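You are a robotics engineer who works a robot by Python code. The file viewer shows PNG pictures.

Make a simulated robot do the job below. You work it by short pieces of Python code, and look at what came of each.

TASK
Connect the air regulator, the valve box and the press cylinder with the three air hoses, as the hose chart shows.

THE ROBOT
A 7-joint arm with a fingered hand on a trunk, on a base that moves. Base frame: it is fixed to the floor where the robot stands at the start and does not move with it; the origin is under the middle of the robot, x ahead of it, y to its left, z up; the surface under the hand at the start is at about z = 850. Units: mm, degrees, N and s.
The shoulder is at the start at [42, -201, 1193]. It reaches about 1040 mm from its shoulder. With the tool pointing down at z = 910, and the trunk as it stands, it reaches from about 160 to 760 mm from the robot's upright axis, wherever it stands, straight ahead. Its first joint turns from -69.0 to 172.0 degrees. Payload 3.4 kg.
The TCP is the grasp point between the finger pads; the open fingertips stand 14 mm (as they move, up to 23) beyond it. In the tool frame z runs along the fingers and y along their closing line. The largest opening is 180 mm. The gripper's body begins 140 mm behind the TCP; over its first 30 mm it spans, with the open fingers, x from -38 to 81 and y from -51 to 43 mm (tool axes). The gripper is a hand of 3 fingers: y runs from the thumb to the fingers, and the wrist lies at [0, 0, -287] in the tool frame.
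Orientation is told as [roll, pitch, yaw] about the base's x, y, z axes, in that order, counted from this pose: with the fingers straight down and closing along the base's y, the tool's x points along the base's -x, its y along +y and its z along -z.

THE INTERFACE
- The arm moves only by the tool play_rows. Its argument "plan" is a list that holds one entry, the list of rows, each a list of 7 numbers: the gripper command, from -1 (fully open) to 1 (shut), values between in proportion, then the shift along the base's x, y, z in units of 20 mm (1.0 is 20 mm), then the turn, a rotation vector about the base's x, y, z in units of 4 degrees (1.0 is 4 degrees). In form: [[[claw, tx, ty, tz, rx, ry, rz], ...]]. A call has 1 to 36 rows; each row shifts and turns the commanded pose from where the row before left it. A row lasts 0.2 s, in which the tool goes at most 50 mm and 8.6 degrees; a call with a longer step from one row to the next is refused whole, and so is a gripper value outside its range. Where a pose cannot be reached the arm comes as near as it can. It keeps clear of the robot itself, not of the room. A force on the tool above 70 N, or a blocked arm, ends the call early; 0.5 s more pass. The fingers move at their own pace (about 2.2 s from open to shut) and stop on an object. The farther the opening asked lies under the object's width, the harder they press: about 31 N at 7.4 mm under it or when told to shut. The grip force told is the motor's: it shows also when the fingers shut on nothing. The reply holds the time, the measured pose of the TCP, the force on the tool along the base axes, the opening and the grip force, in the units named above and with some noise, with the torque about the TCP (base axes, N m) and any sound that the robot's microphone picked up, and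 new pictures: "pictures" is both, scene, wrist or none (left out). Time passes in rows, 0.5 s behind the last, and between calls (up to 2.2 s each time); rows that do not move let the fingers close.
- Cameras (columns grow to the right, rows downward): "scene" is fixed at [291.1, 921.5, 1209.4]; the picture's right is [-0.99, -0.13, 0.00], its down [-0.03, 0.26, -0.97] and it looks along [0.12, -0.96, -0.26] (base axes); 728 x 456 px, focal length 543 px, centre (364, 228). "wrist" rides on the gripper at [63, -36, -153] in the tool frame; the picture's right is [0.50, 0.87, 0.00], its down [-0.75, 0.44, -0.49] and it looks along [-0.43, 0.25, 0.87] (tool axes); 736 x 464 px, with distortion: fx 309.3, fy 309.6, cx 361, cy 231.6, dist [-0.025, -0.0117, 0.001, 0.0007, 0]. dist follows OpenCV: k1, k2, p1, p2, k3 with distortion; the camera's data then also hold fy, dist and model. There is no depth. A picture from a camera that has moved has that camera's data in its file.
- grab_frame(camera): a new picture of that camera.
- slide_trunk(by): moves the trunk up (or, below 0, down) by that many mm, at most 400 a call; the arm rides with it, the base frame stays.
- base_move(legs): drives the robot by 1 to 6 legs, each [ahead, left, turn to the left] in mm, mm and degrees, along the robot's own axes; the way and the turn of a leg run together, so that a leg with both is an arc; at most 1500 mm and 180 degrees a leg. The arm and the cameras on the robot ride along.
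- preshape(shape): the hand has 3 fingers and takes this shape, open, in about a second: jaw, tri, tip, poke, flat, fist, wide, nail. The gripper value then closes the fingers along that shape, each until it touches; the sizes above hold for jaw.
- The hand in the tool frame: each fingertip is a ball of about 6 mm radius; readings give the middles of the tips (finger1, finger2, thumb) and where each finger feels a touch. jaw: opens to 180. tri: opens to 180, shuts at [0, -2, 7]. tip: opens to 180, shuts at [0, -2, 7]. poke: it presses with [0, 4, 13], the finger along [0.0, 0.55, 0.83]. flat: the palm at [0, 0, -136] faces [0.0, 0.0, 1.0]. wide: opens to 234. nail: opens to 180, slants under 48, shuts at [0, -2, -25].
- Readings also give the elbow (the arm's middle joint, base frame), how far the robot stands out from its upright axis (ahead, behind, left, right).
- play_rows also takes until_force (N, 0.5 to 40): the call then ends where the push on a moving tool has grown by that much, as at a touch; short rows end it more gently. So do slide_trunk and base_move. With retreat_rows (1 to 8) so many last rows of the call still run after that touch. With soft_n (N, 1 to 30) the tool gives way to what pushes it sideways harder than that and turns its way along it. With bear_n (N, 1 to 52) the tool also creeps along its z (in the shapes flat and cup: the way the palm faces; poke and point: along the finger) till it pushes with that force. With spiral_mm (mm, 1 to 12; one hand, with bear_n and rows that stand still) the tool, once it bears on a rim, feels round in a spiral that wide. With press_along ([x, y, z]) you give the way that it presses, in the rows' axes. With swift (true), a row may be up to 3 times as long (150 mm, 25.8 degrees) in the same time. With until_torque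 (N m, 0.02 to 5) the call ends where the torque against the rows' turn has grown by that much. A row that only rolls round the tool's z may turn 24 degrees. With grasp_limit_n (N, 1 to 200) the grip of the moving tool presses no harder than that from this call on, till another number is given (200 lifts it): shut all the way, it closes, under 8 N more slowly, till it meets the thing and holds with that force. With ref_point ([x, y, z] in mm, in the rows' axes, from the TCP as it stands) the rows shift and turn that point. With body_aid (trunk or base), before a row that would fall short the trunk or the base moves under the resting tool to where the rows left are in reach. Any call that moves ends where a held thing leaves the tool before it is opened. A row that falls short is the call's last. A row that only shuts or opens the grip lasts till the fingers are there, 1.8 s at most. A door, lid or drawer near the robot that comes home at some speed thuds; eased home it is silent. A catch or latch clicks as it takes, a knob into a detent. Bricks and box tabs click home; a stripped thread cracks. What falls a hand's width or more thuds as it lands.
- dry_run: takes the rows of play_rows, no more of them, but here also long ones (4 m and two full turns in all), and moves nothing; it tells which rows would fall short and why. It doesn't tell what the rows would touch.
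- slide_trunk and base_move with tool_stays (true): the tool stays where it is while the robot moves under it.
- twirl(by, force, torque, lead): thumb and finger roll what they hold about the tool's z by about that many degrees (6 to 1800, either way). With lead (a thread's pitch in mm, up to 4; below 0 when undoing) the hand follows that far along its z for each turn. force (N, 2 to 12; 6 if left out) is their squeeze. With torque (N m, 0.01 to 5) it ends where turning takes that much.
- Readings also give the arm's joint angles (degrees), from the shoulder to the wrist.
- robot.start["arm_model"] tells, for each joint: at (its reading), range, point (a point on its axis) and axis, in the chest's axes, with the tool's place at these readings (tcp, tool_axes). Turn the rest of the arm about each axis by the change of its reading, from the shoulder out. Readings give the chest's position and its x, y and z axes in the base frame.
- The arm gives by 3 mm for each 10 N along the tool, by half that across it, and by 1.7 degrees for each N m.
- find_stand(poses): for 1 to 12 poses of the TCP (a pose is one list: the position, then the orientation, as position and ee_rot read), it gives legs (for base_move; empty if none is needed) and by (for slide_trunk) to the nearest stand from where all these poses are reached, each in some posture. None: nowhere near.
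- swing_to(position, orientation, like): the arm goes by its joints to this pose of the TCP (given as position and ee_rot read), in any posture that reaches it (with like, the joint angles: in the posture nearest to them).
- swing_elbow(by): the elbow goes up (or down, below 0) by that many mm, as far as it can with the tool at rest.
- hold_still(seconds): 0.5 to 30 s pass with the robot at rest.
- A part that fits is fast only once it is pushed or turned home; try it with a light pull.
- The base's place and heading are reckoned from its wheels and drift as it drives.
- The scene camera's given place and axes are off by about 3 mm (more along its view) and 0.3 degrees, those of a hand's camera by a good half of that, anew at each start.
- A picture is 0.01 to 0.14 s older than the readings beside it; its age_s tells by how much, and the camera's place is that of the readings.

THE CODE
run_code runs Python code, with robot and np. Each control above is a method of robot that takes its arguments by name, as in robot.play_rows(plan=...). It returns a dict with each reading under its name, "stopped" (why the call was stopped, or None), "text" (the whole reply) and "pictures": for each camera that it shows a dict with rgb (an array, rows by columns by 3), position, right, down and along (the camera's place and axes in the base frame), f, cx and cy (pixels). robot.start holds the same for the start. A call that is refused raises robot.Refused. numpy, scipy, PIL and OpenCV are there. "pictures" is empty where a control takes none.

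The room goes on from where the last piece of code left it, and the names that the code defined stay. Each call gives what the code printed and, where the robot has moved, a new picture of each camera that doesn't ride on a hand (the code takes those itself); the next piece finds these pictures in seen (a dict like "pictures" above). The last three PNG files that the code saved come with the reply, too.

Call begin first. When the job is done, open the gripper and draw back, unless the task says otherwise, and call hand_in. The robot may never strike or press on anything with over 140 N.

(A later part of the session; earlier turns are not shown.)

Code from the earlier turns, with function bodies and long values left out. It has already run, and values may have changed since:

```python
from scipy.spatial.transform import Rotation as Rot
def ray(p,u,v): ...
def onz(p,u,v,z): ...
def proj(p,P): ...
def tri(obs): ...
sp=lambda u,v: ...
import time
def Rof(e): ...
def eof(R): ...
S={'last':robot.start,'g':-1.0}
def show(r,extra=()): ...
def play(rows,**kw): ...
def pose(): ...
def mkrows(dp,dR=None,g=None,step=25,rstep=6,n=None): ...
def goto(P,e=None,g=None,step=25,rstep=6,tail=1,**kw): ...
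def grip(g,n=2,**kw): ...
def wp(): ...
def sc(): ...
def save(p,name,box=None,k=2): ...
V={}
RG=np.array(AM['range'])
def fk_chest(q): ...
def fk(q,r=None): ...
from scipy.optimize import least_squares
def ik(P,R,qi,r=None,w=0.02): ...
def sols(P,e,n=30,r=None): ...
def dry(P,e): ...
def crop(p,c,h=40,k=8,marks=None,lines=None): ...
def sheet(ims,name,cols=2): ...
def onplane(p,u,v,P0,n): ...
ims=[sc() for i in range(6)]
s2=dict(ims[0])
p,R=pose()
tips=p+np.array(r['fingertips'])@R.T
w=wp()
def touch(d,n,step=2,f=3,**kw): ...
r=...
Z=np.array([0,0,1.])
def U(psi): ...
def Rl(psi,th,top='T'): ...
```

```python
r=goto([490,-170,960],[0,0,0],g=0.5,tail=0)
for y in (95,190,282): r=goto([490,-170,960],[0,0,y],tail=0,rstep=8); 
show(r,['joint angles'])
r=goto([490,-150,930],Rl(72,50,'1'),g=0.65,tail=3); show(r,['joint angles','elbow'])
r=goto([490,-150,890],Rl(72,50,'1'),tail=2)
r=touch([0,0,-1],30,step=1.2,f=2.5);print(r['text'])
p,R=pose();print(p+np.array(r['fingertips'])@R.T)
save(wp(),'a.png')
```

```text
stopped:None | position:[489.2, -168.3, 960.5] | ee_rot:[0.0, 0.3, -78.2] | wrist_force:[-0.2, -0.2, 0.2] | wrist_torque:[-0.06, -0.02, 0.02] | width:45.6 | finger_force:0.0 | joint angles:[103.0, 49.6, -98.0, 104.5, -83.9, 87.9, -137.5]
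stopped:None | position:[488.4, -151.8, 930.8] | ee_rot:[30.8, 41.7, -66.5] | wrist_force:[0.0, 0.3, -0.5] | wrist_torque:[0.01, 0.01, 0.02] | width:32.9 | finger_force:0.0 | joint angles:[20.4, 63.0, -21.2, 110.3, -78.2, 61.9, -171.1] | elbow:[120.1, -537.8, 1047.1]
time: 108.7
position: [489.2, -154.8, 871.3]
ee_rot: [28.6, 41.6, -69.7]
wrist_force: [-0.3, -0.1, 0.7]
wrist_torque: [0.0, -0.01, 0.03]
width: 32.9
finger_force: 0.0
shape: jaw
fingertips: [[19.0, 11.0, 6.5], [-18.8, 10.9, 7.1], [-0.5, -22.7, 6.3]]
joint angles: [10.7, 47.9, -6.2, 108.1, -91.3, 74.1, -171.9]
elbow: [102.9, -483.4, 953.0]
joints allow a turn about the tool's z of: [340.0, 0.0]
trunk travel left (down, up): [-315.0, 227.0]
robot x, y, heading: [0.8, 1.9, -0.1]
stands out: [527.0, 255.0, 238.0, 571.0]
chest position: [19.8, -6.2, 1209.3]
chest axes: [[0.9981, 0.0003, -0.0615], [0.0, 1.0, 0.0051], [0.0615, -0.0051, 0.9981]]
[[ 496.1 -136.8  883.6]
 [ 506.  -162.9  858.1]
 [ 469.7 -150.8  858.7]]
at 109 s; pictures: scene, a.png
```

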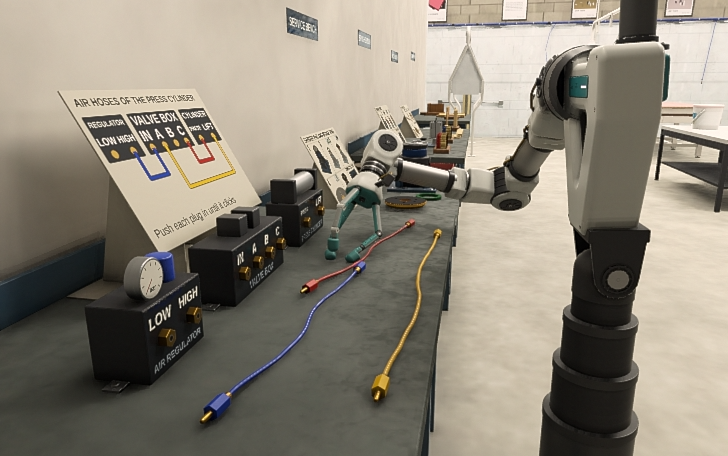

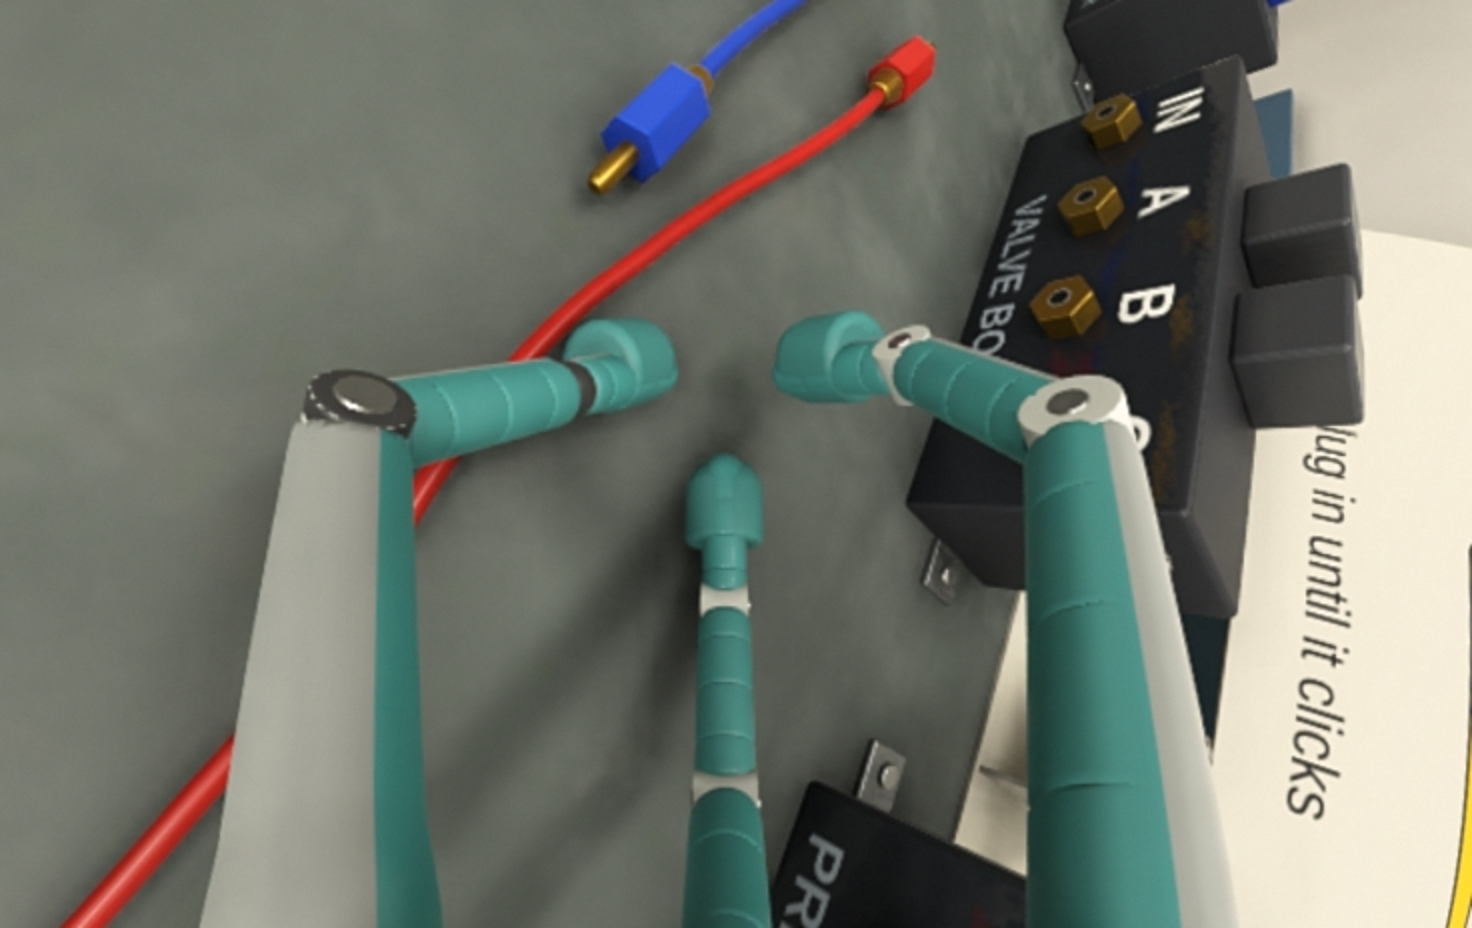

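```python
p,R=pose()
r=goto(p+[0,0,70],tail=0);show(r,['joint angles','elbow'])
r=play(mkrows([0,0,0],Rot.from_rotvec(R[:,2]*np.radians(120)).as_matrix(),rstep=8));show(r,['joint angles','elbow'])
r=robot.swing_elbow(by=280);S['last']=r;print(r['text'])
print(eof(Rl(72,50,'T')))
```

```text
stopped:None | position:[489.2, -156.0, 939.8] | ee_rot:[28.5, 41.4, -69.7] | wrist_force:[0.4, 1.0, -0.2] | wrist_torque:[0.03, -0.01, 0.0] | width:32.9 | finger_force:0.2 | joint angles:[18.5, 51.2, -5.5, 112.0, -87.6, 78.8, -163.2] | elbow:[131.4, -501.3, 973.7]
stopped:None | position:[489.4, -154.5, 940.5] | ee_rot:[-49.2, -1.2, 159.8] | wrist_force:[-0.5, 0.1, -0.3] | wrist_torque:[-0.01, 0.03, -0.01] | width:32.9 | finger_force:0.1 | joint angles:[18.3, 53.7, -7.3, 112.2, -85.6, 75.7, -43.6] | elbow:[127.5, -509.5, 986.6]
time: 116.5
position: [489.3, -154.0, 940.3]
ee_rot: [-49.1, -1.4, 160.0]
wrist_force: [-0.5, 0.6, -0.3]
wrist_torque: [0.03, 0.02, -0.01]
width: 32.9
finger_force: 0.0
shape: jaw
fingertips: [[19.0, 11.0, 6.5], [-18.8, 10.9, 7.1], [-0.5, -22.7, 6.3]]
joint angles: [102.4, 78.6, -118.8, 114.3, -51.4, 36.9, -62.0]
elbow: [142.9, -574.3, 1206.7]
out of reach, approached as far as the arm can: row 1
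trunk travel left (down, up): [-307.0, 235.0]
robot x, y, heading: [0.8, 1.9, -0.1]
stands out: [538.0, 255.0, 238.0, 655.0]
chest position: [20.6, -6.1, 1206.0]
chest axes: [[0.998, 0.0003, -0.0638], [0.0, 1.0, 0.0055], [0.0638, -0.0055, 0.9979]]
[-50.   0. 162.]
at 117 s; pictures: scene
```

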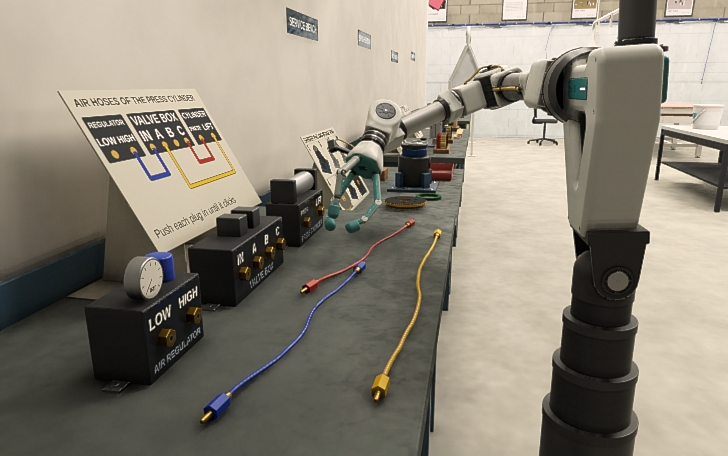

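```python
r=goto([500,-90,900],Rl(72,50,'T'),g=0.65,tail=2); show(r,['joint angles','elbow'])
if r['elbow'][2]>1050:
    r=goto([510,-90,882],Rl(72,50,'T'),tail=2)
    r=touch([0,0,-1],20,step=1.2,f=2.5);print(r['text'])
    p,R=pose();print(p+np.array(r['fingertips'])@R.T)
    save(wp(),'a.png')
```

```text
stopped:None | position:[499.8, -89.8, 899.5] | ee_rot:[-49.9, 0.0, 161.8] | wrist_force:[0.8, 0.3, 0.2] | wrist_torque:[0.0, -0.02, -0.01] | width:32.9 | finger_force:0.1 | joint angles:[97.4, 69.4, -118.8, 114.1, -54.0, 26.8, -59.9] | elbow:[201.5, -551.7, 1192.2]
time: 121.9
position: [510.4, -91.5, 869.0]
ee_rot: [-50.0, 0.0, 161.6]
wrist_force: [0.6, 0.1, 2.6]
wrist_torque: [-0.01, -0.04, -0.05]
width: 31.4
finger_force: 0.0
shape: jaw
fingertips: [[18.5, 10.0, 7.1], [-19.2, 10.0, 6.6], [-0.5, -22.7, 6.3]]
touch: [[17.2, 12.4, 15.1], [-17.4, 12.8, 14.4], -]
joint angles: [91.9, 67.6, -117.1, 110.8, -51.2, 25.0, -65.2]
elbow: [212.3, -544.1, 1175.5]
joints allow a turn about the tool's z of: [260.0, -110.0]
trunk travel left (down, up): [-304.0, 238.0]
robot x, y, heading: [0.8, 1.9, -0.1]
stands out: [560.0, 255.0, 238.0, 632.0]
chest position: [23.8, -7.1, 1197.7]
chest axes: [[0.9975, 0.0004, -0.0706], [0.0, 1.0, 0.0052], [0.0706, -0.0052, 0.9975]]
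stopped in row 14: the force on the tool changed by as much as was asked; the commanded pose now lies on the row's line, as far along as the tool got
[[527.6 -98.3 856.8]
 [491.7 -86.7 857.1]
 [516.1 -72.9 882.3]]
at 122 s; pictures: scene, a.png
```

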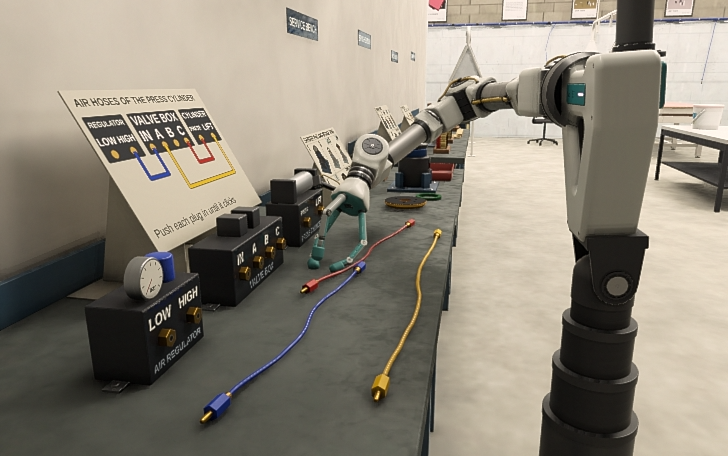

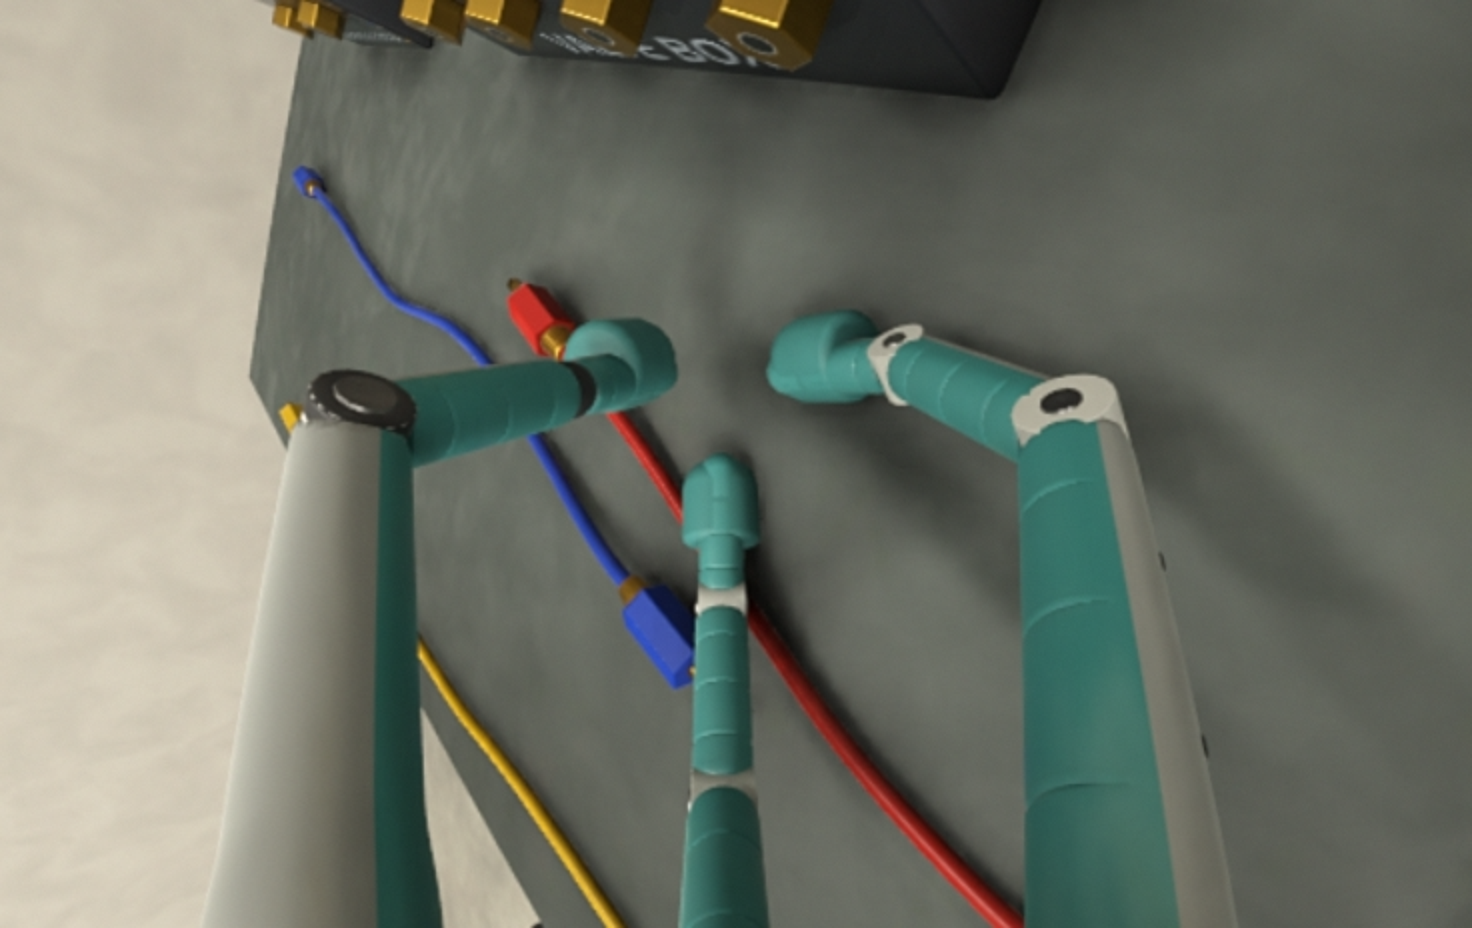

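```python
def plug_lines(c,u,roll=0,L=30,Rr=8.6,nl=15.5):
    u=np.array(u,float);u/=np.linalg.norm(u);a=np.cross(Z,u);a/=np.linalg.norm(a);b=np.cross(u,a)
    ring=lambda s,r,n=6:[c+u*s+r*(a*np.cos(t)+b*np.sin(t)) for t in np.radians(roll+np.arange(n+1)*360/n)]
    F,B=ring(L/2,Rr),ring(-L/2,Rr)
    return [F,B]+[[F[i],B[i]] for i in range(6)]+[ring(L/2+nl,2.2,10),[c+u*L/2,c+u*(L/2+nl)],ring(-L/2-10,3.5,10)]
def pl(p,lines): return [proj(p,np.array(l)) for l in lines]
def tipsw(r=None):
    r=r or S['last'];return np.array(r['position'])+np.array(r['fingertips'])@Rof(r['ee_rot']).T
def fine(P,R,g=None,it=2,tol=0.6):
    r=goto(P,R,g=g,tail=2)
    for i in range(it):
        p,Rc=pose()
        if np.linalg.norm(p-P)<tol and np.linalg.norm(Rot.from_matrix(R@Rc.T).as_rotvec(degrees=True))<0.4:break
        r=goto(P,R,tail=1)
    return r
TH=50
c=np.array([511.1,24.5,859.5]);psi=72.5;R=Rl(psi,TH,'T')
mid=c-5*U(psi);mid[2]=858
Tg=mid-R@np.array([0,8.35,7])
p,_=pose();goto(p+[0,0,35],tail=0)
r=fine(Tg+[0,0,30],R,g=0.6);show(r,['joint angles','elbow']);print(tipsw())
w=wp();V['h']=w
sheet([crop(w,(362,200),60,7,lines=pl(w,plug_lines(c,U(psi)))),crop(w,(362,200),60,7)],'a.png')
```

```text
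stopped:None | position:[508.5, 20.5, 897.9] | ee_rot:[-50.1, -0.1, 162.7] | wrist_force:[-0.6, -0.3, 0.5] | wrist_torque:[0.02, 0.0, 0.0] | width:35.9 | finger_force:0.1 | joint angles:[102.8, 51.9, -123.8, 113.0, -62.5, 16.4, -40.0] | elbow:[301.6, -487.6, 1214.7]
[[528.4  11.9 884.1]
 [487.7  24.2 883.6]
 [514.9  40.3 912.2]]
at 126 s; pictures: scene, a.png
```

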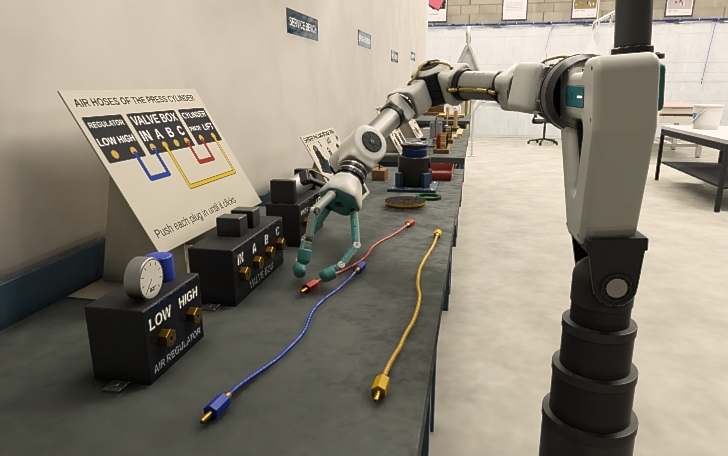

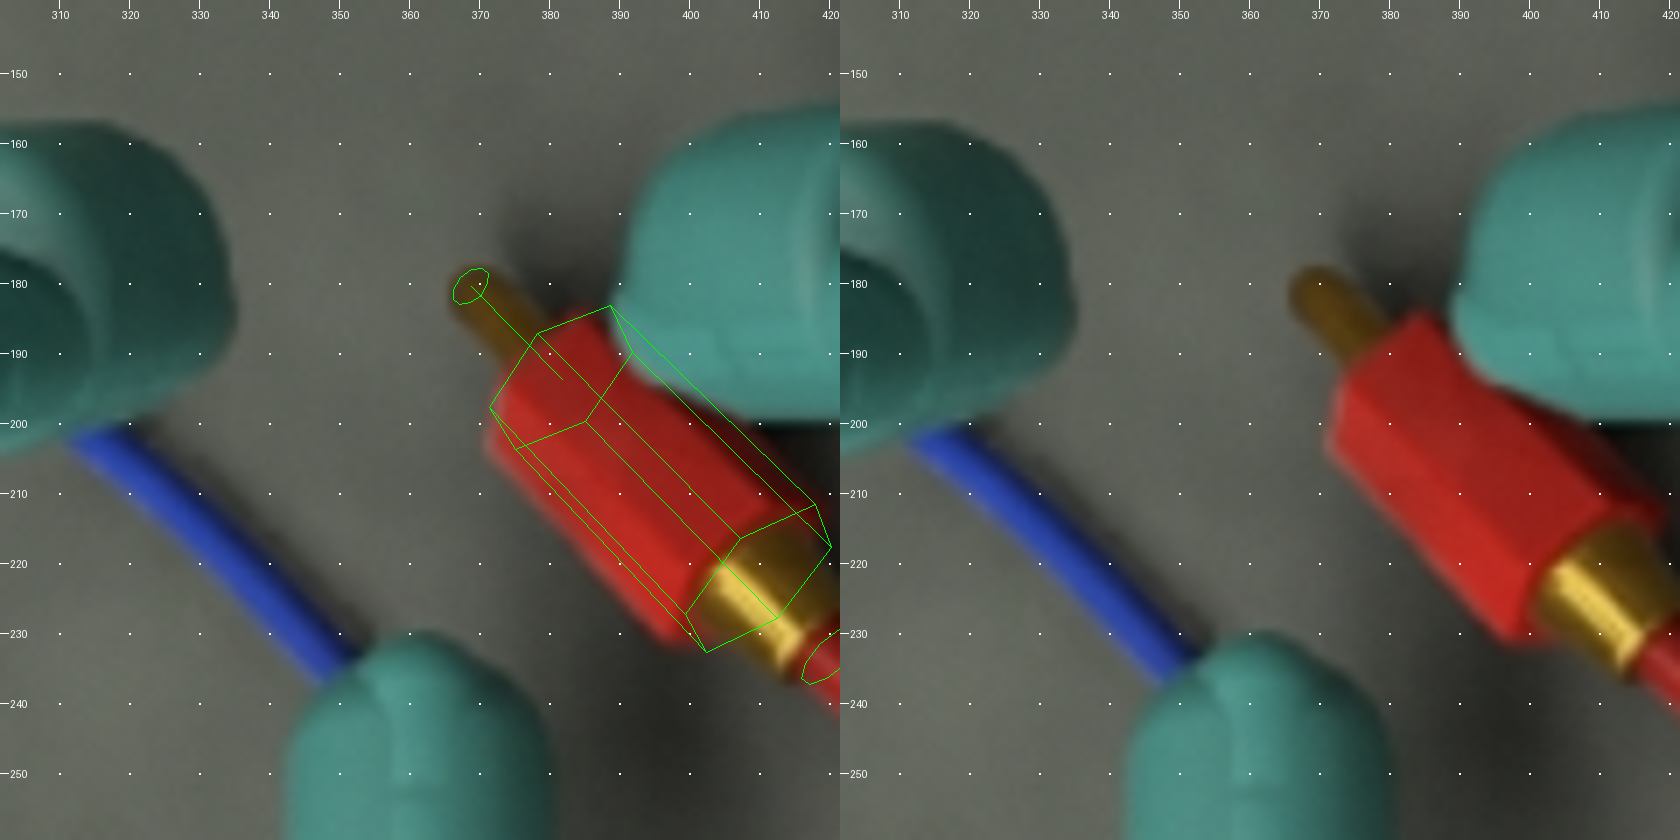

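```python
def ft(r):
    print('  tips',r['fingertips'],'touch',r.get('touch'),'w',r['width'],'ff',r['finger_force'],'F',r['wrist_force'],'pos',r['position'],r['stopped'] or '')
r=fine(Tg+[0,0,8],R,g=0.65);ft(r)
r=touch([0,0,-1],7,step=1.0,f=2.5);ft(r);print(tipsw())
ims=[crop(wp(),(362,200),60,6)]
r=grip(0.72);ft(r)
r=goto(Tg,R,tail=1);ft(r);print(tipsw())
ims.append(crop(wp(),(362,200),60,6))
r=grip(0.80,3);ft(r)
ims.append(crop(wp(),(362,200),60,6))
sheet(ims,'a.png')
```

```text
tips [[19.3, 10.3, 7.3], [-20.1, 11.0, 7.5], [-0.1, -21.7, 7.3]] touch None w 31.9 ff 0.0 F [0.2, 0.4, 0.4] pos [510.1, 20.2, 876.5] 
  tips [[19.3, 10.3, 7.3], [-20.1, 11.0, 7.5], [-0.1, -21.7, 7.3]] touch [[18.1, 14.2, 15.2], None, None] w 31.9 ff 0.0 F [0.6, -0.4, -0.2] pos [509.5, 20.5, 870.5] 
[[527.7  13.9 857.9]
 [489.9  25.3 857.2]
 [515.2  39.1 882.6]]
  tips [[17.0, 10.4, 8.5], [-16.9, 9.8, 7.5], [0.1, -19.9, 8.1]] touch None w 24.4 ff 0.2 F [-0.2, -0.3, 0.7] pos [509.0, 20.4, 870.3] 
  tips [[15.4, 9.0, 6.9], [-16.8, 8.4, 6.7], [0.1, -19.9, 8.1]] touch None w 24.7 ff 0.1 F [0.4, 0.0, 0.6] pos [510.0, 18.6, 870.0] 
[[524.5  13.5 858.6]
 [493.9  23.4 859.3]
 [515.9  36.7 880. ]]
  tips [[11.4, 1.6, 6.6], [-12.1, -0.1, 6.0], [-0.4, -12.0, 6.1]] touch [[7.4, 2.9, 9.1], [-8.9, 2.4, 11.6], None] w 13.2 ff 0.1 F [-1.1, -0.3, 5.5] pos [510.0, 20.8, 871.9]
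at 133 s; pictures: scene, a.png
```

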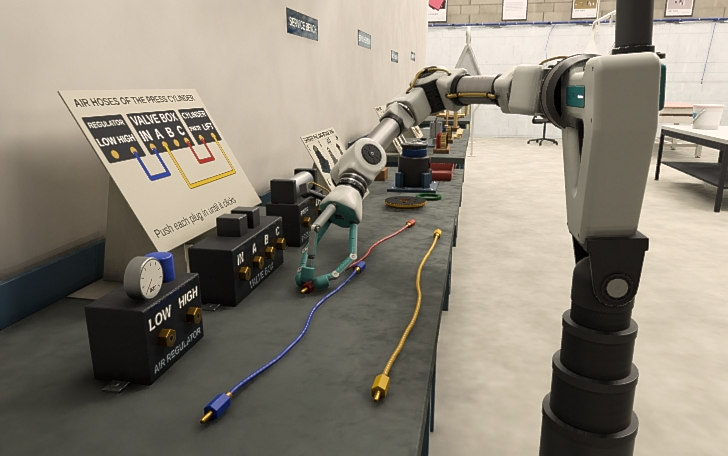

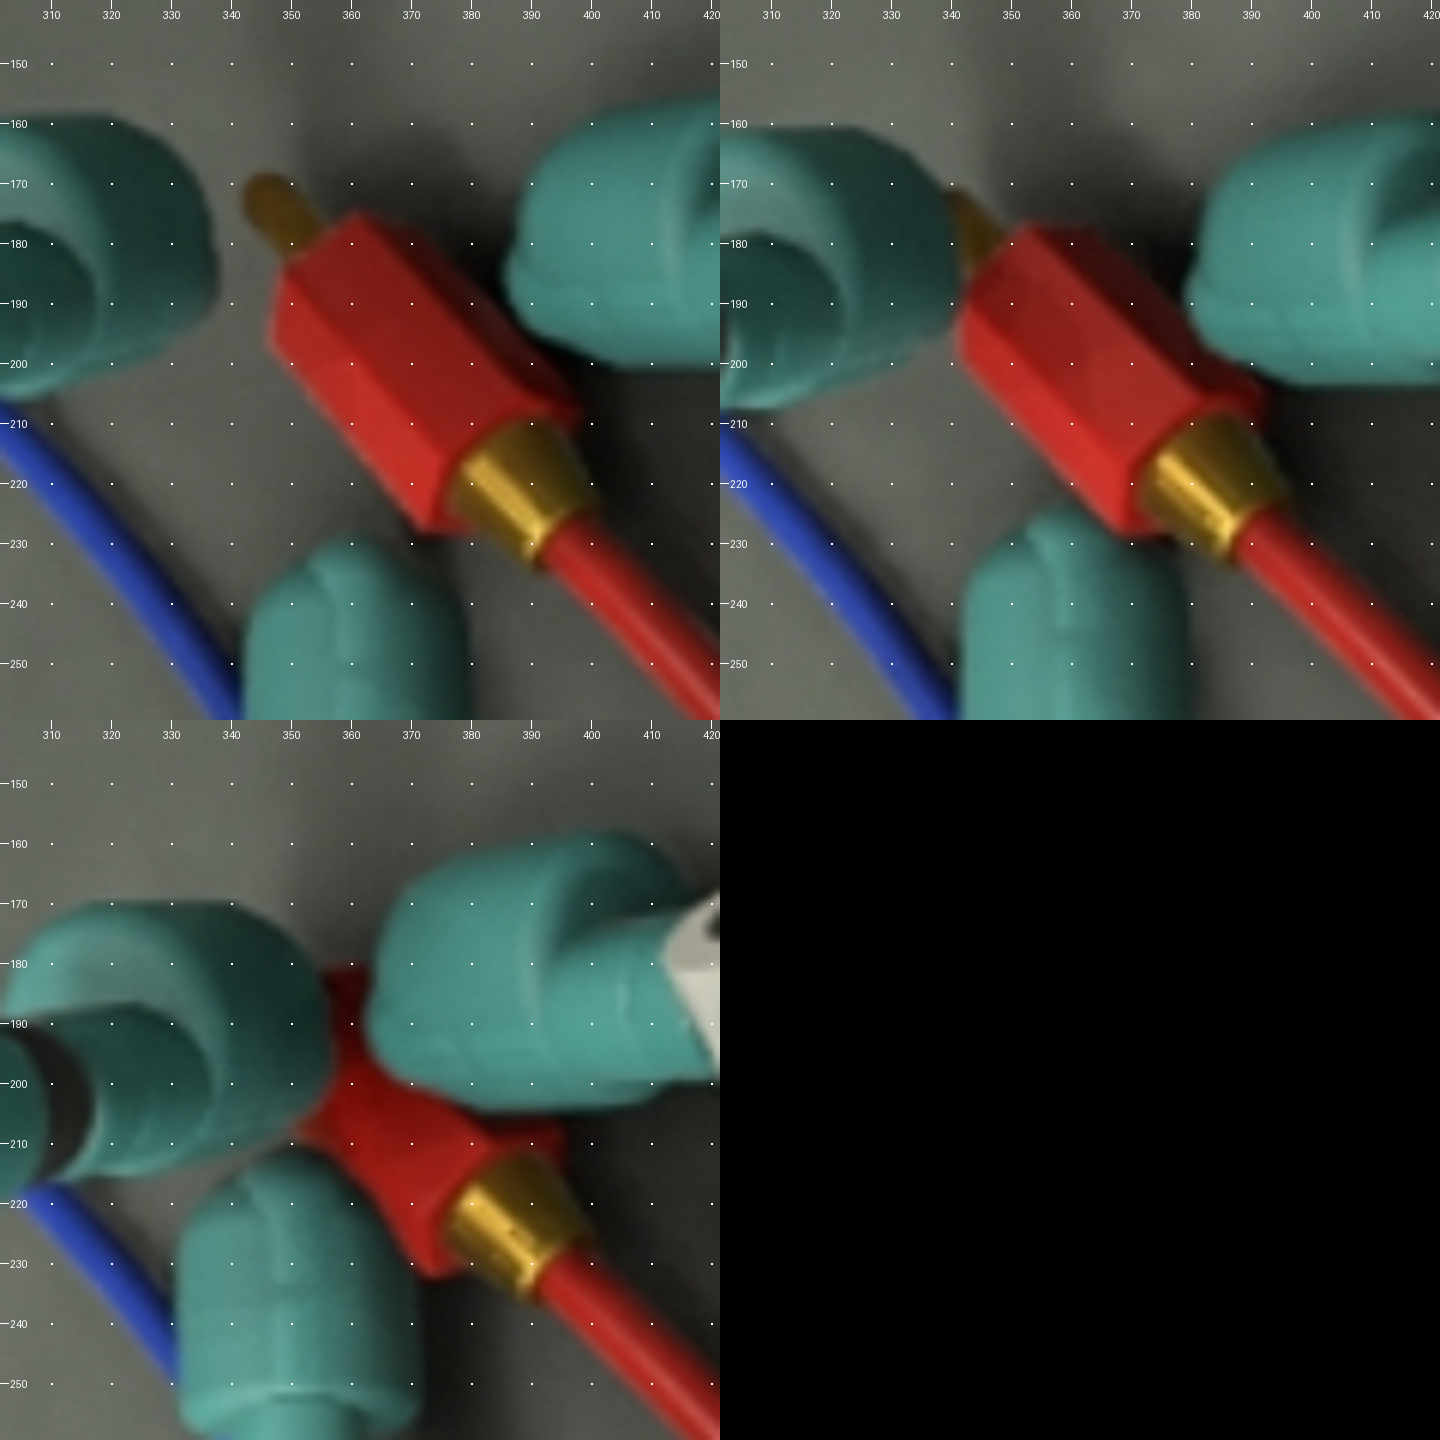

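```python
r=grip(0.6);ft(r)
p,R=pose();r=goto(p+[0,0,30],tail=2);ft(r)
w=wp();V['i']=w
sheet([crop(w,(375,205),60,7,lines=pl(w,plug_lines(c,U(psi),roll=20)))],'a.png',1)
def stand(bx,by,dz=0,h=0):
    Rz=Rot.from_euler('z',h,degrees=True).as_matrix()
    return {'chest position':list(Rz@np.array([24,-5.8,1194+dz])+[bx,by,0]),'chest axes':(Rz@np.array(robot.start['chest axes']).T).T}
def best(P,R,st,qi=(100,45,-100,105,-90,60,0)):
    def f(q):
        p,Rr,pts=fk(q,st);return np.r_[p-P,Rot.from_matrix(Rr@R.T).as_rotvec(degrees=True)*3,0.3*((q-RG.mean(1))/(RG[:,1]-RG[:,0])*2)**3]
    o=[]
    for j7 in(-120,0,120):
        qi=np.array(qi,float);qi[6]=j7
        s=least_squares(f,qi,bounds=(RG[:,0],RG[:,1]));o.append((s.cost,s.x,np.linalg.norm(s.fun[:6])))
    o=min(o,key=lambda x:x[0]);return o[1],round(o[2],1),fk(o[1],st)[2][3]
for st in ((0,0,0),(-100,0,0),(-100,150,0),(-100,150,80)):
    print(st)
    for n,P,ps,th in (('r1',[512,23,865],72,63),('C',[565,-95,900],-3.6,70),('PRESS',[555,-275,900],-3.6,70),('r2',[355,-450,865],-100,63)):
        print('  ',n,*best(np.array(P,float),Rl(ps,th,'T'),stand(*st)))
```

```text
tips [[23.0, 13.2, 6.4], [-22.1, 12.5, 6.9], [0.6, -23.9, 7.0]] touch [[21.2, 16.3, 14.0], [-21.7, 16.7, 15.2], None] w 38.2 ff 0.1 F [0.4, -0.7, 2.7] pos [509.6, 18.6, 871.0] 
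  tips [[21.9, 11.8, 8.8], [-21.9, 12.0, 8.3], [0.6, -23.9, 7.0]] touch None w 35.1 ff 0.1 F [0.5, -0.6, 0.2] pos [509.8, 20.1, 899.4] 
(0, 0, 0)
   r1 [ 40.3  53.4 -59.  107.3 -77.   32.1 -52.7] 0.0 [ 203.4 -493.8 1000.2]
   C [  13.8   26.9  -54.6  129.1  -38.3  -78.3 -117. ] 0.0 [ 119.8 -352.   846.5]
   PRESS [ 17.1  71.2 -59.  134.8 -31.1 -63.6 -82.8] 0.0 [  91.4 -556.4 1050.4]
   r2 [ 106.2   44.9 -136.9  113.3 -109.9  113.5  169.4] 0.0 [ 328.1 -457.2 1230.6]
(-100, 0, 0)
   r1 [ 47.9  44.  -59.4  89.1 -68.9  39.5 -62.3] 0.0 [ 158.1 -448.6  990.8]
   C [  33.1   31.4  -62.4  116.8  -25.8  -76.2 -106.3] 0.0 [ 120.9 -377.4  900.1]
   PRESS [ 34.   63.3 -64.6 122.  -20.6 -58.3 -88.2] 0.0 [  52.6 -531.9 1027.9]
   r2 [ 105.2   38.7 -133.9   95.8 -110.5  110.3  156.1] 0.0 [ 254.9 -423.4 1231.9]
(-100, 150, 0)
   r1 [ 40.6  55.2 -50.4  84.6 -53.8  50.5 -80.2] 0.0 [ 100.8 -352.9 1012.5]
   C [ 35.8  58.  -65.4 121.2 -19.8 -61.8 -91.4] 0.0 [  73.1 -362.1 1005.8]
   PRESS [ 23.5  80.4 -54.2 111.8 -27.7 -34.8 -70.4] 0.0 [ -10.8 -426.2 1114.7]
   r2 [ 100.3   59.7 -122.7   93.6 -132.3  109.   136.3] 0.0 [ 159.8 -369.6 1199.4]
(-100, 150, 80)
   r1 [ 33.8  48.8 -46.8  76.4 -55.3  51.7 -88.9] 0.0 [  94.9 -325.2 1048.5]
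   C [ 26.3  52.6 -61.4 110.8 -30.3 -54.8 -87.2] 0.0 [  52.4 -339.7 1041.8]
   PRESS [ 17.   72.2 -51.6 101.6 -40.9 -32.  -62.9] 0.0 [  -7.3 -409.8 1139.7]
   r2 [  87.9   55.7 -118.6   86.  -134.8  103.8  140.3] 0.0 [ 178.8 -353.  1231.9]
at 136 s; pictures: scene, a.png
```

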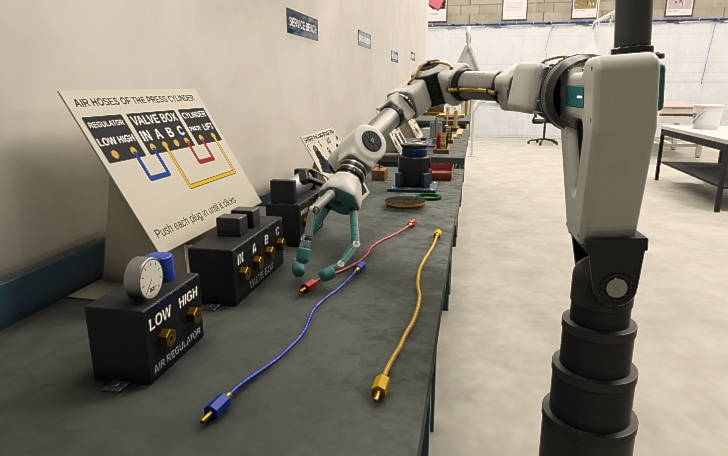

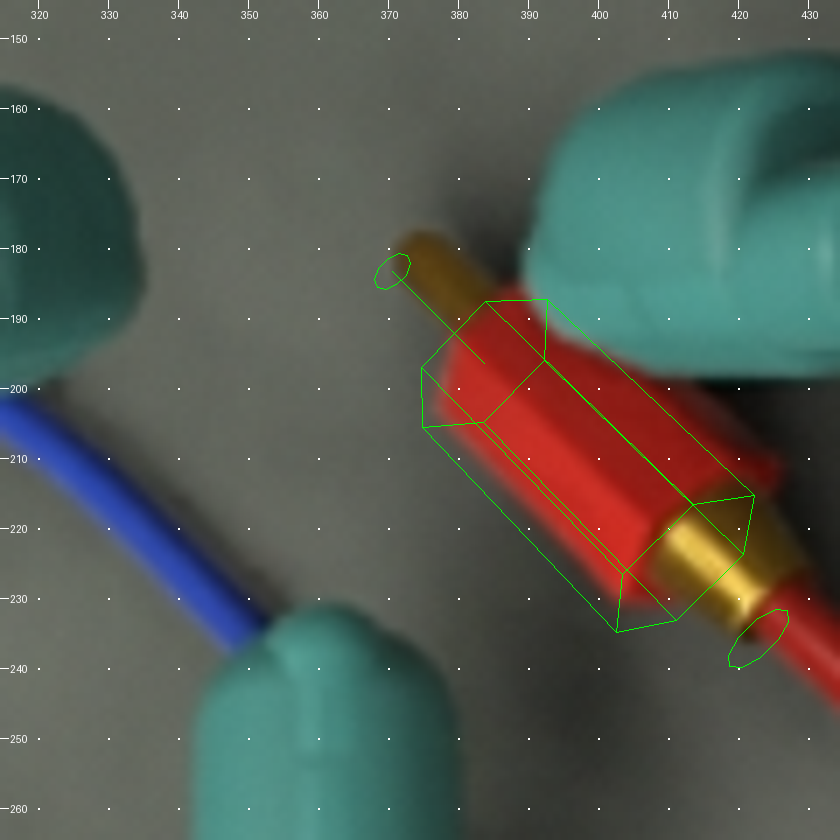

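```python
from scipy.spatial import ConvexHull
from scipy import ndimage as ndi
DIM=dict(L=30,R=8.6,nl=16,nr=2.6,fl=10,f0=5.5,f1=3.6)
def frame(u):
    u=np.array(u,float);u/=np.linalg.norm(u);a=np.cross(Z,u);a/=np.linalg.norm(a);return u,a,np.cross(u,a)
def parts(c,u,roll,D=None):
    D=D or DIM;u,a,b=frame(u)
    def ring(s,r,n,ro=0):
        t=np.radians(ro+np.arange(n)*360/n);return c+u*s+r*(np.outer(np.cos(t),a)+np.outer(np.sin(t),b))
    h=D['L']/2
    return [np.vstack([ring(h,D['R'],6,roll),ring(-h,D['R'],6,roll)]),
            np.vstack([ring(h,D['nr'],12),ring(h+D['nl']-1.2,D['nr'],12),ring(h+D['nl'],D['nr']*0.6,12)]),
            np.vstack([ring(-h,D['f0'],12),ring(-h-D['fl'],D['f1'],12)])]
def masks(p):
    a=p['rgb'].astype(float);mx=a.max(2);mn=a.min(2);sat=(mx-mn)/(mx+8)
    R_,G_,B_=a[...,0],a[...,1],a[...,2]
    teal=(G_>R_*1.22+2)&(G_>B_*0.93)
    teal=ndi.binary_dilation(ndi.binary_opening(teal,iterations=1),iterations=2)
    return np.clip((sat-0.22)/0.36,0,1),teal
def sdist(pts2,uv):
    eq=ConvexHull(pts2).equations
    return (uv@eq[:,:2].T+eq[:,2]).max(1)
def uvec(psi,pit): return U(psi)*np.cos(np.radians(pit))+Z*np.sin(np.radians(pit))
def fitplug(views,x0,free=(0,1,3,5),dims=(),band=(10,5,3),prior=None,ign=None):
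    # x = cx,cy,cz,psi,pitch,roll
    x=np.array(x0,float);D=dict(DIM);M=[masks(p) for p in views];free=list(free)
    for bd in band:
        sel=[]
        for p,(m,teal) in zip(views,M):
            u=uvec(x[3],x[4]);P=[proj(p,q) for q in parts(x[:3],u,x[5],D)];al=np.vstack(P)
            lo=np.clip(al.min(0)-bd-1,0,[735,463]).astype(int);hi=np.clip(al.max(0)+bd+1,0,[m.shape[1]-1,m.shape[0]-1]).astype(int)
            uu,vv=np.meshgrid(np.arange(lo[0],hi[0]+1),np.arange(lo[1],hi[1]+1));uv=np.c_[uu.ravel(),vv.ravel()]
            sd=np.min([sdist(q,uv) for q in P],0)
            hose=np.vstack([x[:3]-u*s+d for s in(D['L']/2+D['fl']*0.8,60) for d in np.vstack([np.eye(3),-np.eye(3)])*5])
            ok=(np.abs(sd)<bd)&~teal[uv[:,1],uv[:,0]]&(sdist(proj(p,hose),uv)>0)
            if ign is not None: ok&=~ign(p)[uv[:,1],uv[:,0]]
            sel.append((uv[ok],m[uv[ok,1],uv[ok,0]]))
        def f(v):
            y=x.copy();y[free]=v[:len(free)];E=dict(D);E.update(zip(dims,v[len(free):]));res=[]
            for p,(uv,m) in zip(views,sel):
                sd=np.min([sdist(proj(p,q),uv) for q in parts(y[:3],uvec(y[3],y[4]),y[5],E)],0)
                res.append(1/(1+np.exp(np.clip(sd/(bd/6),-30,30)))-m)
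            if prior is not None: res.append(np.atleast_1d(prior(y)))
            return np.concatenate(res)
        v0=np.r_[x[free],[D[k] for k in dims]]
        s=least_squares(lambda d:f(v0+d-1),np.ones(len(v0)),diff_step=0.02,loss='soft_l1',f_scale=0.5,max_nfev=30)
        v=v0+s.x-1;x[free]=v[:len(free)];D.update(zip(dims,v[len(free):]))
    return x,np.sqrt(np.mean(s.fun**2)),D
def over(p,x,h=50,k=7):
    u=uvec(x[3],x[4]);P=[proj(p,q) for q in parts(x[:3],u,x[5])]
    L=[q[np.r_[ConvexHull(q).vertices,ConvexHull(q).vertices[0]]] for q in P]+[P[0][[i,i+6]] for i in range(6)]
    return crop(p,proj(p,x[:3])[0],h,k,lines=L)
t0=time.time()
for ro in (0,20,40):
    x,er,D=fitplug([V['e'],V['f'],V['h']],[511,24.5,859.5,72.5,0,ro],free=range(6),dims=('L','R','nl','nr','f0'))
    print(x,round(er,3),{k:round(v,2) for k,v in D.items()})
print(time.time()-t0)
```

```text
[511.2  24.6 860.9  71.9  -0.7   4.1] 0.187 {'L': np.float64(28.71), 'R': np.float64(9.94), 'nl': np.float64(15.85), 'nr': np.float64(2.98), 'fl': 10, 'f0': np.float64(6.94), 'f1': 3.6}
[511.2  24.6 860.4  72.   -1.2  27. ] 0.118 {'L': np.float64(28.75), 'R': np.float64(10.01), 'nl': np.float64(16.22), 'nr': np.float64(3.0), 'fl': 10, 'f0': np.float64(6.91), 'f1': 3.6}
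[511.2  24.7 860.5  72.   -1.2  37.1] 0.127 {'L': np.float64(28.63), 'R': np.float64(10.03), 'nl': np.float64(16.19), 'nr': np.float64(2.99), 'fl': 10, 'f0': np.float64(6.99), 'f1': 3.6}
6.559750318527222
at 136 s; pictures: none, as the robot has not moved
```

```python
DIM.update(L=28.6,R=9.95,nl=16.1,nr=3.0,f0=6.9,f1=4.0)
def fitb(views,x0,rolls=(0,20,40),**kw):
    o=[]
    for ro in rolls:
        y=list(x0);y[5]=ro;o.append(fitplug(views,y,**kw))
    o.sort(key=lambda a:a[1]);return o[0][0],round(o[0][1],3)
xb,er=fitb([V['e'],V['d'],V['a']],[437,-89,860,-100,0,0],free=range(6));print(xb,er)
xr,er=fitb([V['i']],[512,24,860,72,0,0]);print(xr,er)
sheet([over(V['e'],xb),over(V['i'],xr)],'a.png')
```

```text
[ 437.8  -88.3  859.9 -101.4    3.1   38.5] 0.208
[514.1  22.5 860.   72.5   0.   30.9] 0.108
at 136 s; pictures: a.png
```

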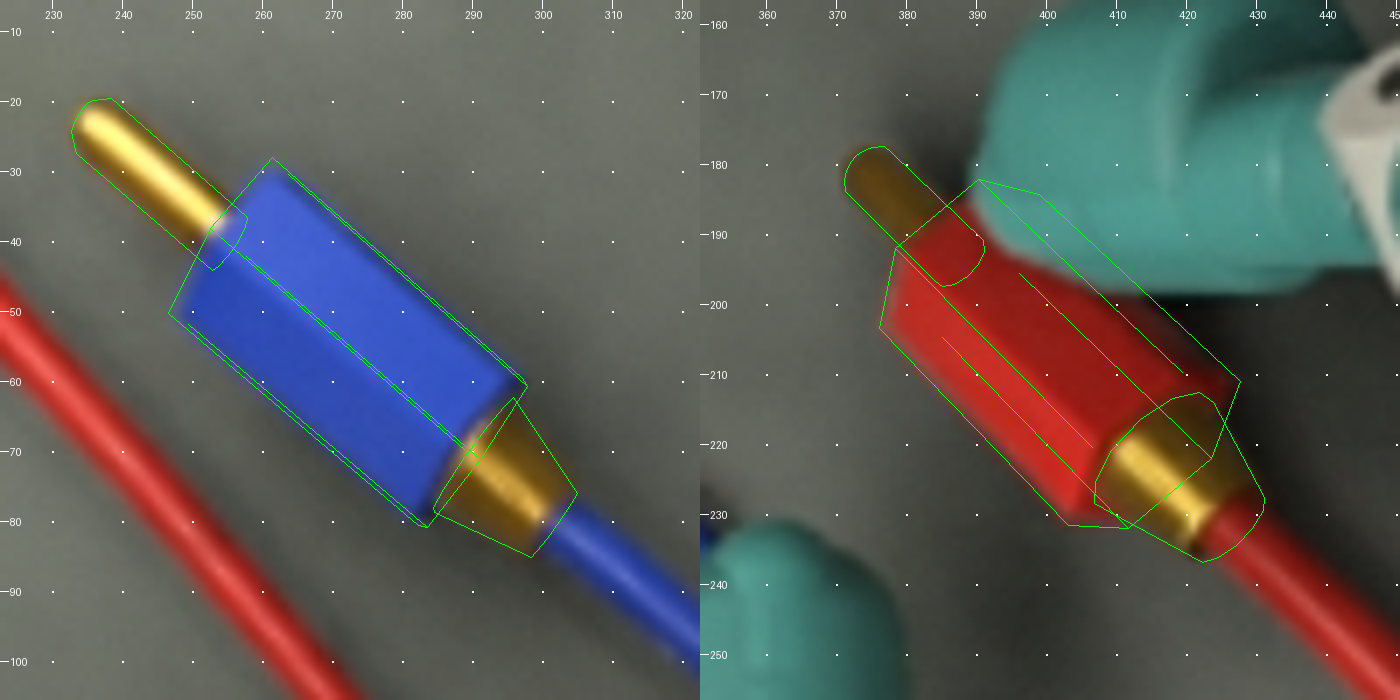

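```python
TH=62
c=xr[:3].copy();psi=xr[3];R=Rl(psi,TH,'T')
mid=c-2*U(psi);mid[2]=856
Tg=mid-R@np.array([0,8.35,7])
r=fine(Tg+[0,0,35],R,g=0.6);show(r,['joint angles','elbow']);print(tipsw())
w=wp();xr2,er=fitb([w],xr,rolls=(30,));print(xr2,er)
save(w,'a.png')
```

```text
stopped:None | position:[512.6, 18.2, 902.0] | ee_rot:[-61.9, -0.1, 162.7] | wrist_force:[-0.8, -0.4, 0.0] | wrist_torque:[-0.03, 0.02, 0.0] | width:35.1 | finger_force:0.1 | joint angles:[78.3, 59.3, -103.5, 113.0, -50.7, 14.8, -64.6] | elbow:[257.2, -517.3, 1126.5]
[[534.1  13.8 887.4]
 [492.2  26.3 887.5]
 [518.4  34.7 919.8]]
[513.7  22.8 860.   72.2   0.   33.3] 0.129
at 138 s; pictures: scene, a.png
```

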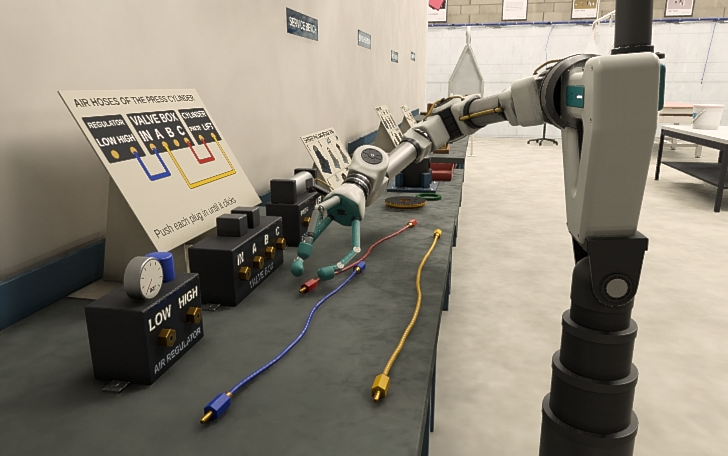

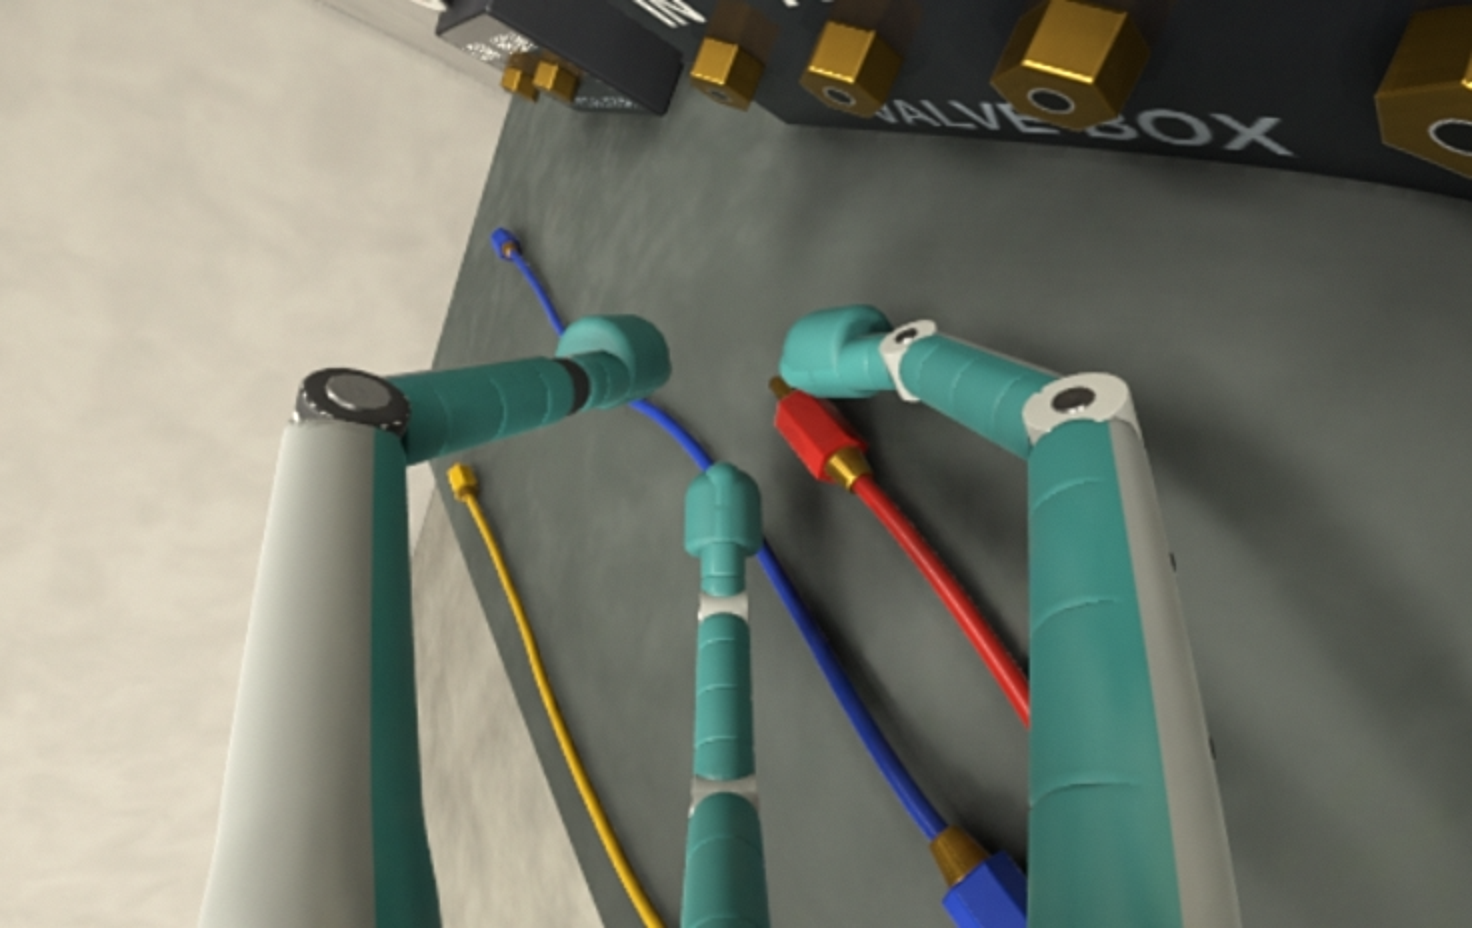

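```python
r=fine(Tg+[0,0,10],R,g=0.64);ft(r)
r=touch([0,0,-1],12,step=1.0,f=2.5);ft(r);print(tipsw())
ims=[crop(wp(),(362,200),60,6)]
r=play([[0.70,0,0,-1.5/20,0,0,0],[0.70,0,0,0,0,0,0]]);ft(r);print(tipsw())
r=play([[0.70,0,0,-2.0/20,0,0,0],[0.70,0,0,0,0,0,0]]);ft(r);print(tipsw())
ims.append(crop(wp(),(362,200),60,6))
r=grip(0.76,3);ft(r);print(tipsw())
ims.append(crop(wp(),(362,200),60,6))
r=grip(0.82,3);ft(r);print(tipsw())
ims.append(crop(wp(),(362,200),60,6))
sheet(ims,'a.png')
```

```text
tips [[18.9, 11.0, 6.9], [-18.7, 10.8, 6.9], [-0.4, -22.8, 8.4]] touch None w 31.4 ff 0.2 F [-0.4, -1.9, 0.2] pos [512.8, 19.2, 874.7] 
  tips [[20.3, 10.0, 6.5], [-18.2, 9.8, 6.8], [-0.4, -22.8, 8.4]] touch [[27.1, 19.1, 7.2], None, None] w 32.2 ff 0.0 F [-0.5, 1.3, 3.0] pos [512.0, 19.3, 870.7] stopped in row 8: the force on the tool changed by as much as was asked; the commanded pose now lies on the row's line, as far along as the tool got
[[531.6  14.3 858.7]
 [495.   26.1 858.9]
 [517.1  36.7 886.9]]
  tips [[16.9, 9.0, 7.5], [-16.8, 7.8, 7.4], [0.1, -19.7, 7.3]] touch [[24.6, 18.2, 7.4], [-23.7, 18.1, 6.9], None] w 25.7 ff 0.1 F [0.2, 0.7, 2.3] pos [513.3, 18.8, 868.5] 
[[530.1  16.1 857. ]
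 [498.1  26.5 858.2]
 [518.1  33.7 882.5]]
  tips [[16.9, 9.0, 7.5], [-18.6, 8.7, 7.3], [0.1, -19.7, 7.3]] touch [[23.3, 16.9, 7.3], [-24.5, 17.1, 7.5], None] w 26.0 ff 0.1 F [-1.3, -1.0, 5.1] pos [513.8, 17.1, 869.5] 
[[530.6  14.4 858. ]
 [496.7  24.9 858.4]
 [518.6  32.  883.5]]
  tips [[14.9, 8.1, 6.7], [-15.6, 8.0, 6.7], [0.3, -17.1, 6.8]] touch [[20.0, 15.5, 6.4], [-21.4, 14.2, 6.0], None] w 22.8 ff 0.1 F [0.3, 1.2, 2.9] pos [512.6, 18.2, 868.5] 
[[527.5  15.9 858.2]
 [498.3  24.9 858.3]
 [517.   31.5 880.5]]
  tips [[13.4, 4.8, 5.8], [-13.5, 4.8, 5.9], [-0.3, -8.3, 4.7]] touch [[8.3, 4.9, 6.1], [-9.3, 5.5, 6.3], [0.1, -4.6, 5.8]] w 20.7 ff 17.6 F [-0.7, -0.4, 0.5] pos [513.2, 17.2, 867.0] 
[[526.8  16.  860. ]
 [501.2  24.  860. ]
 [515.3  25.  872.1]]
at 147 s; pictures: scene, a.png
```

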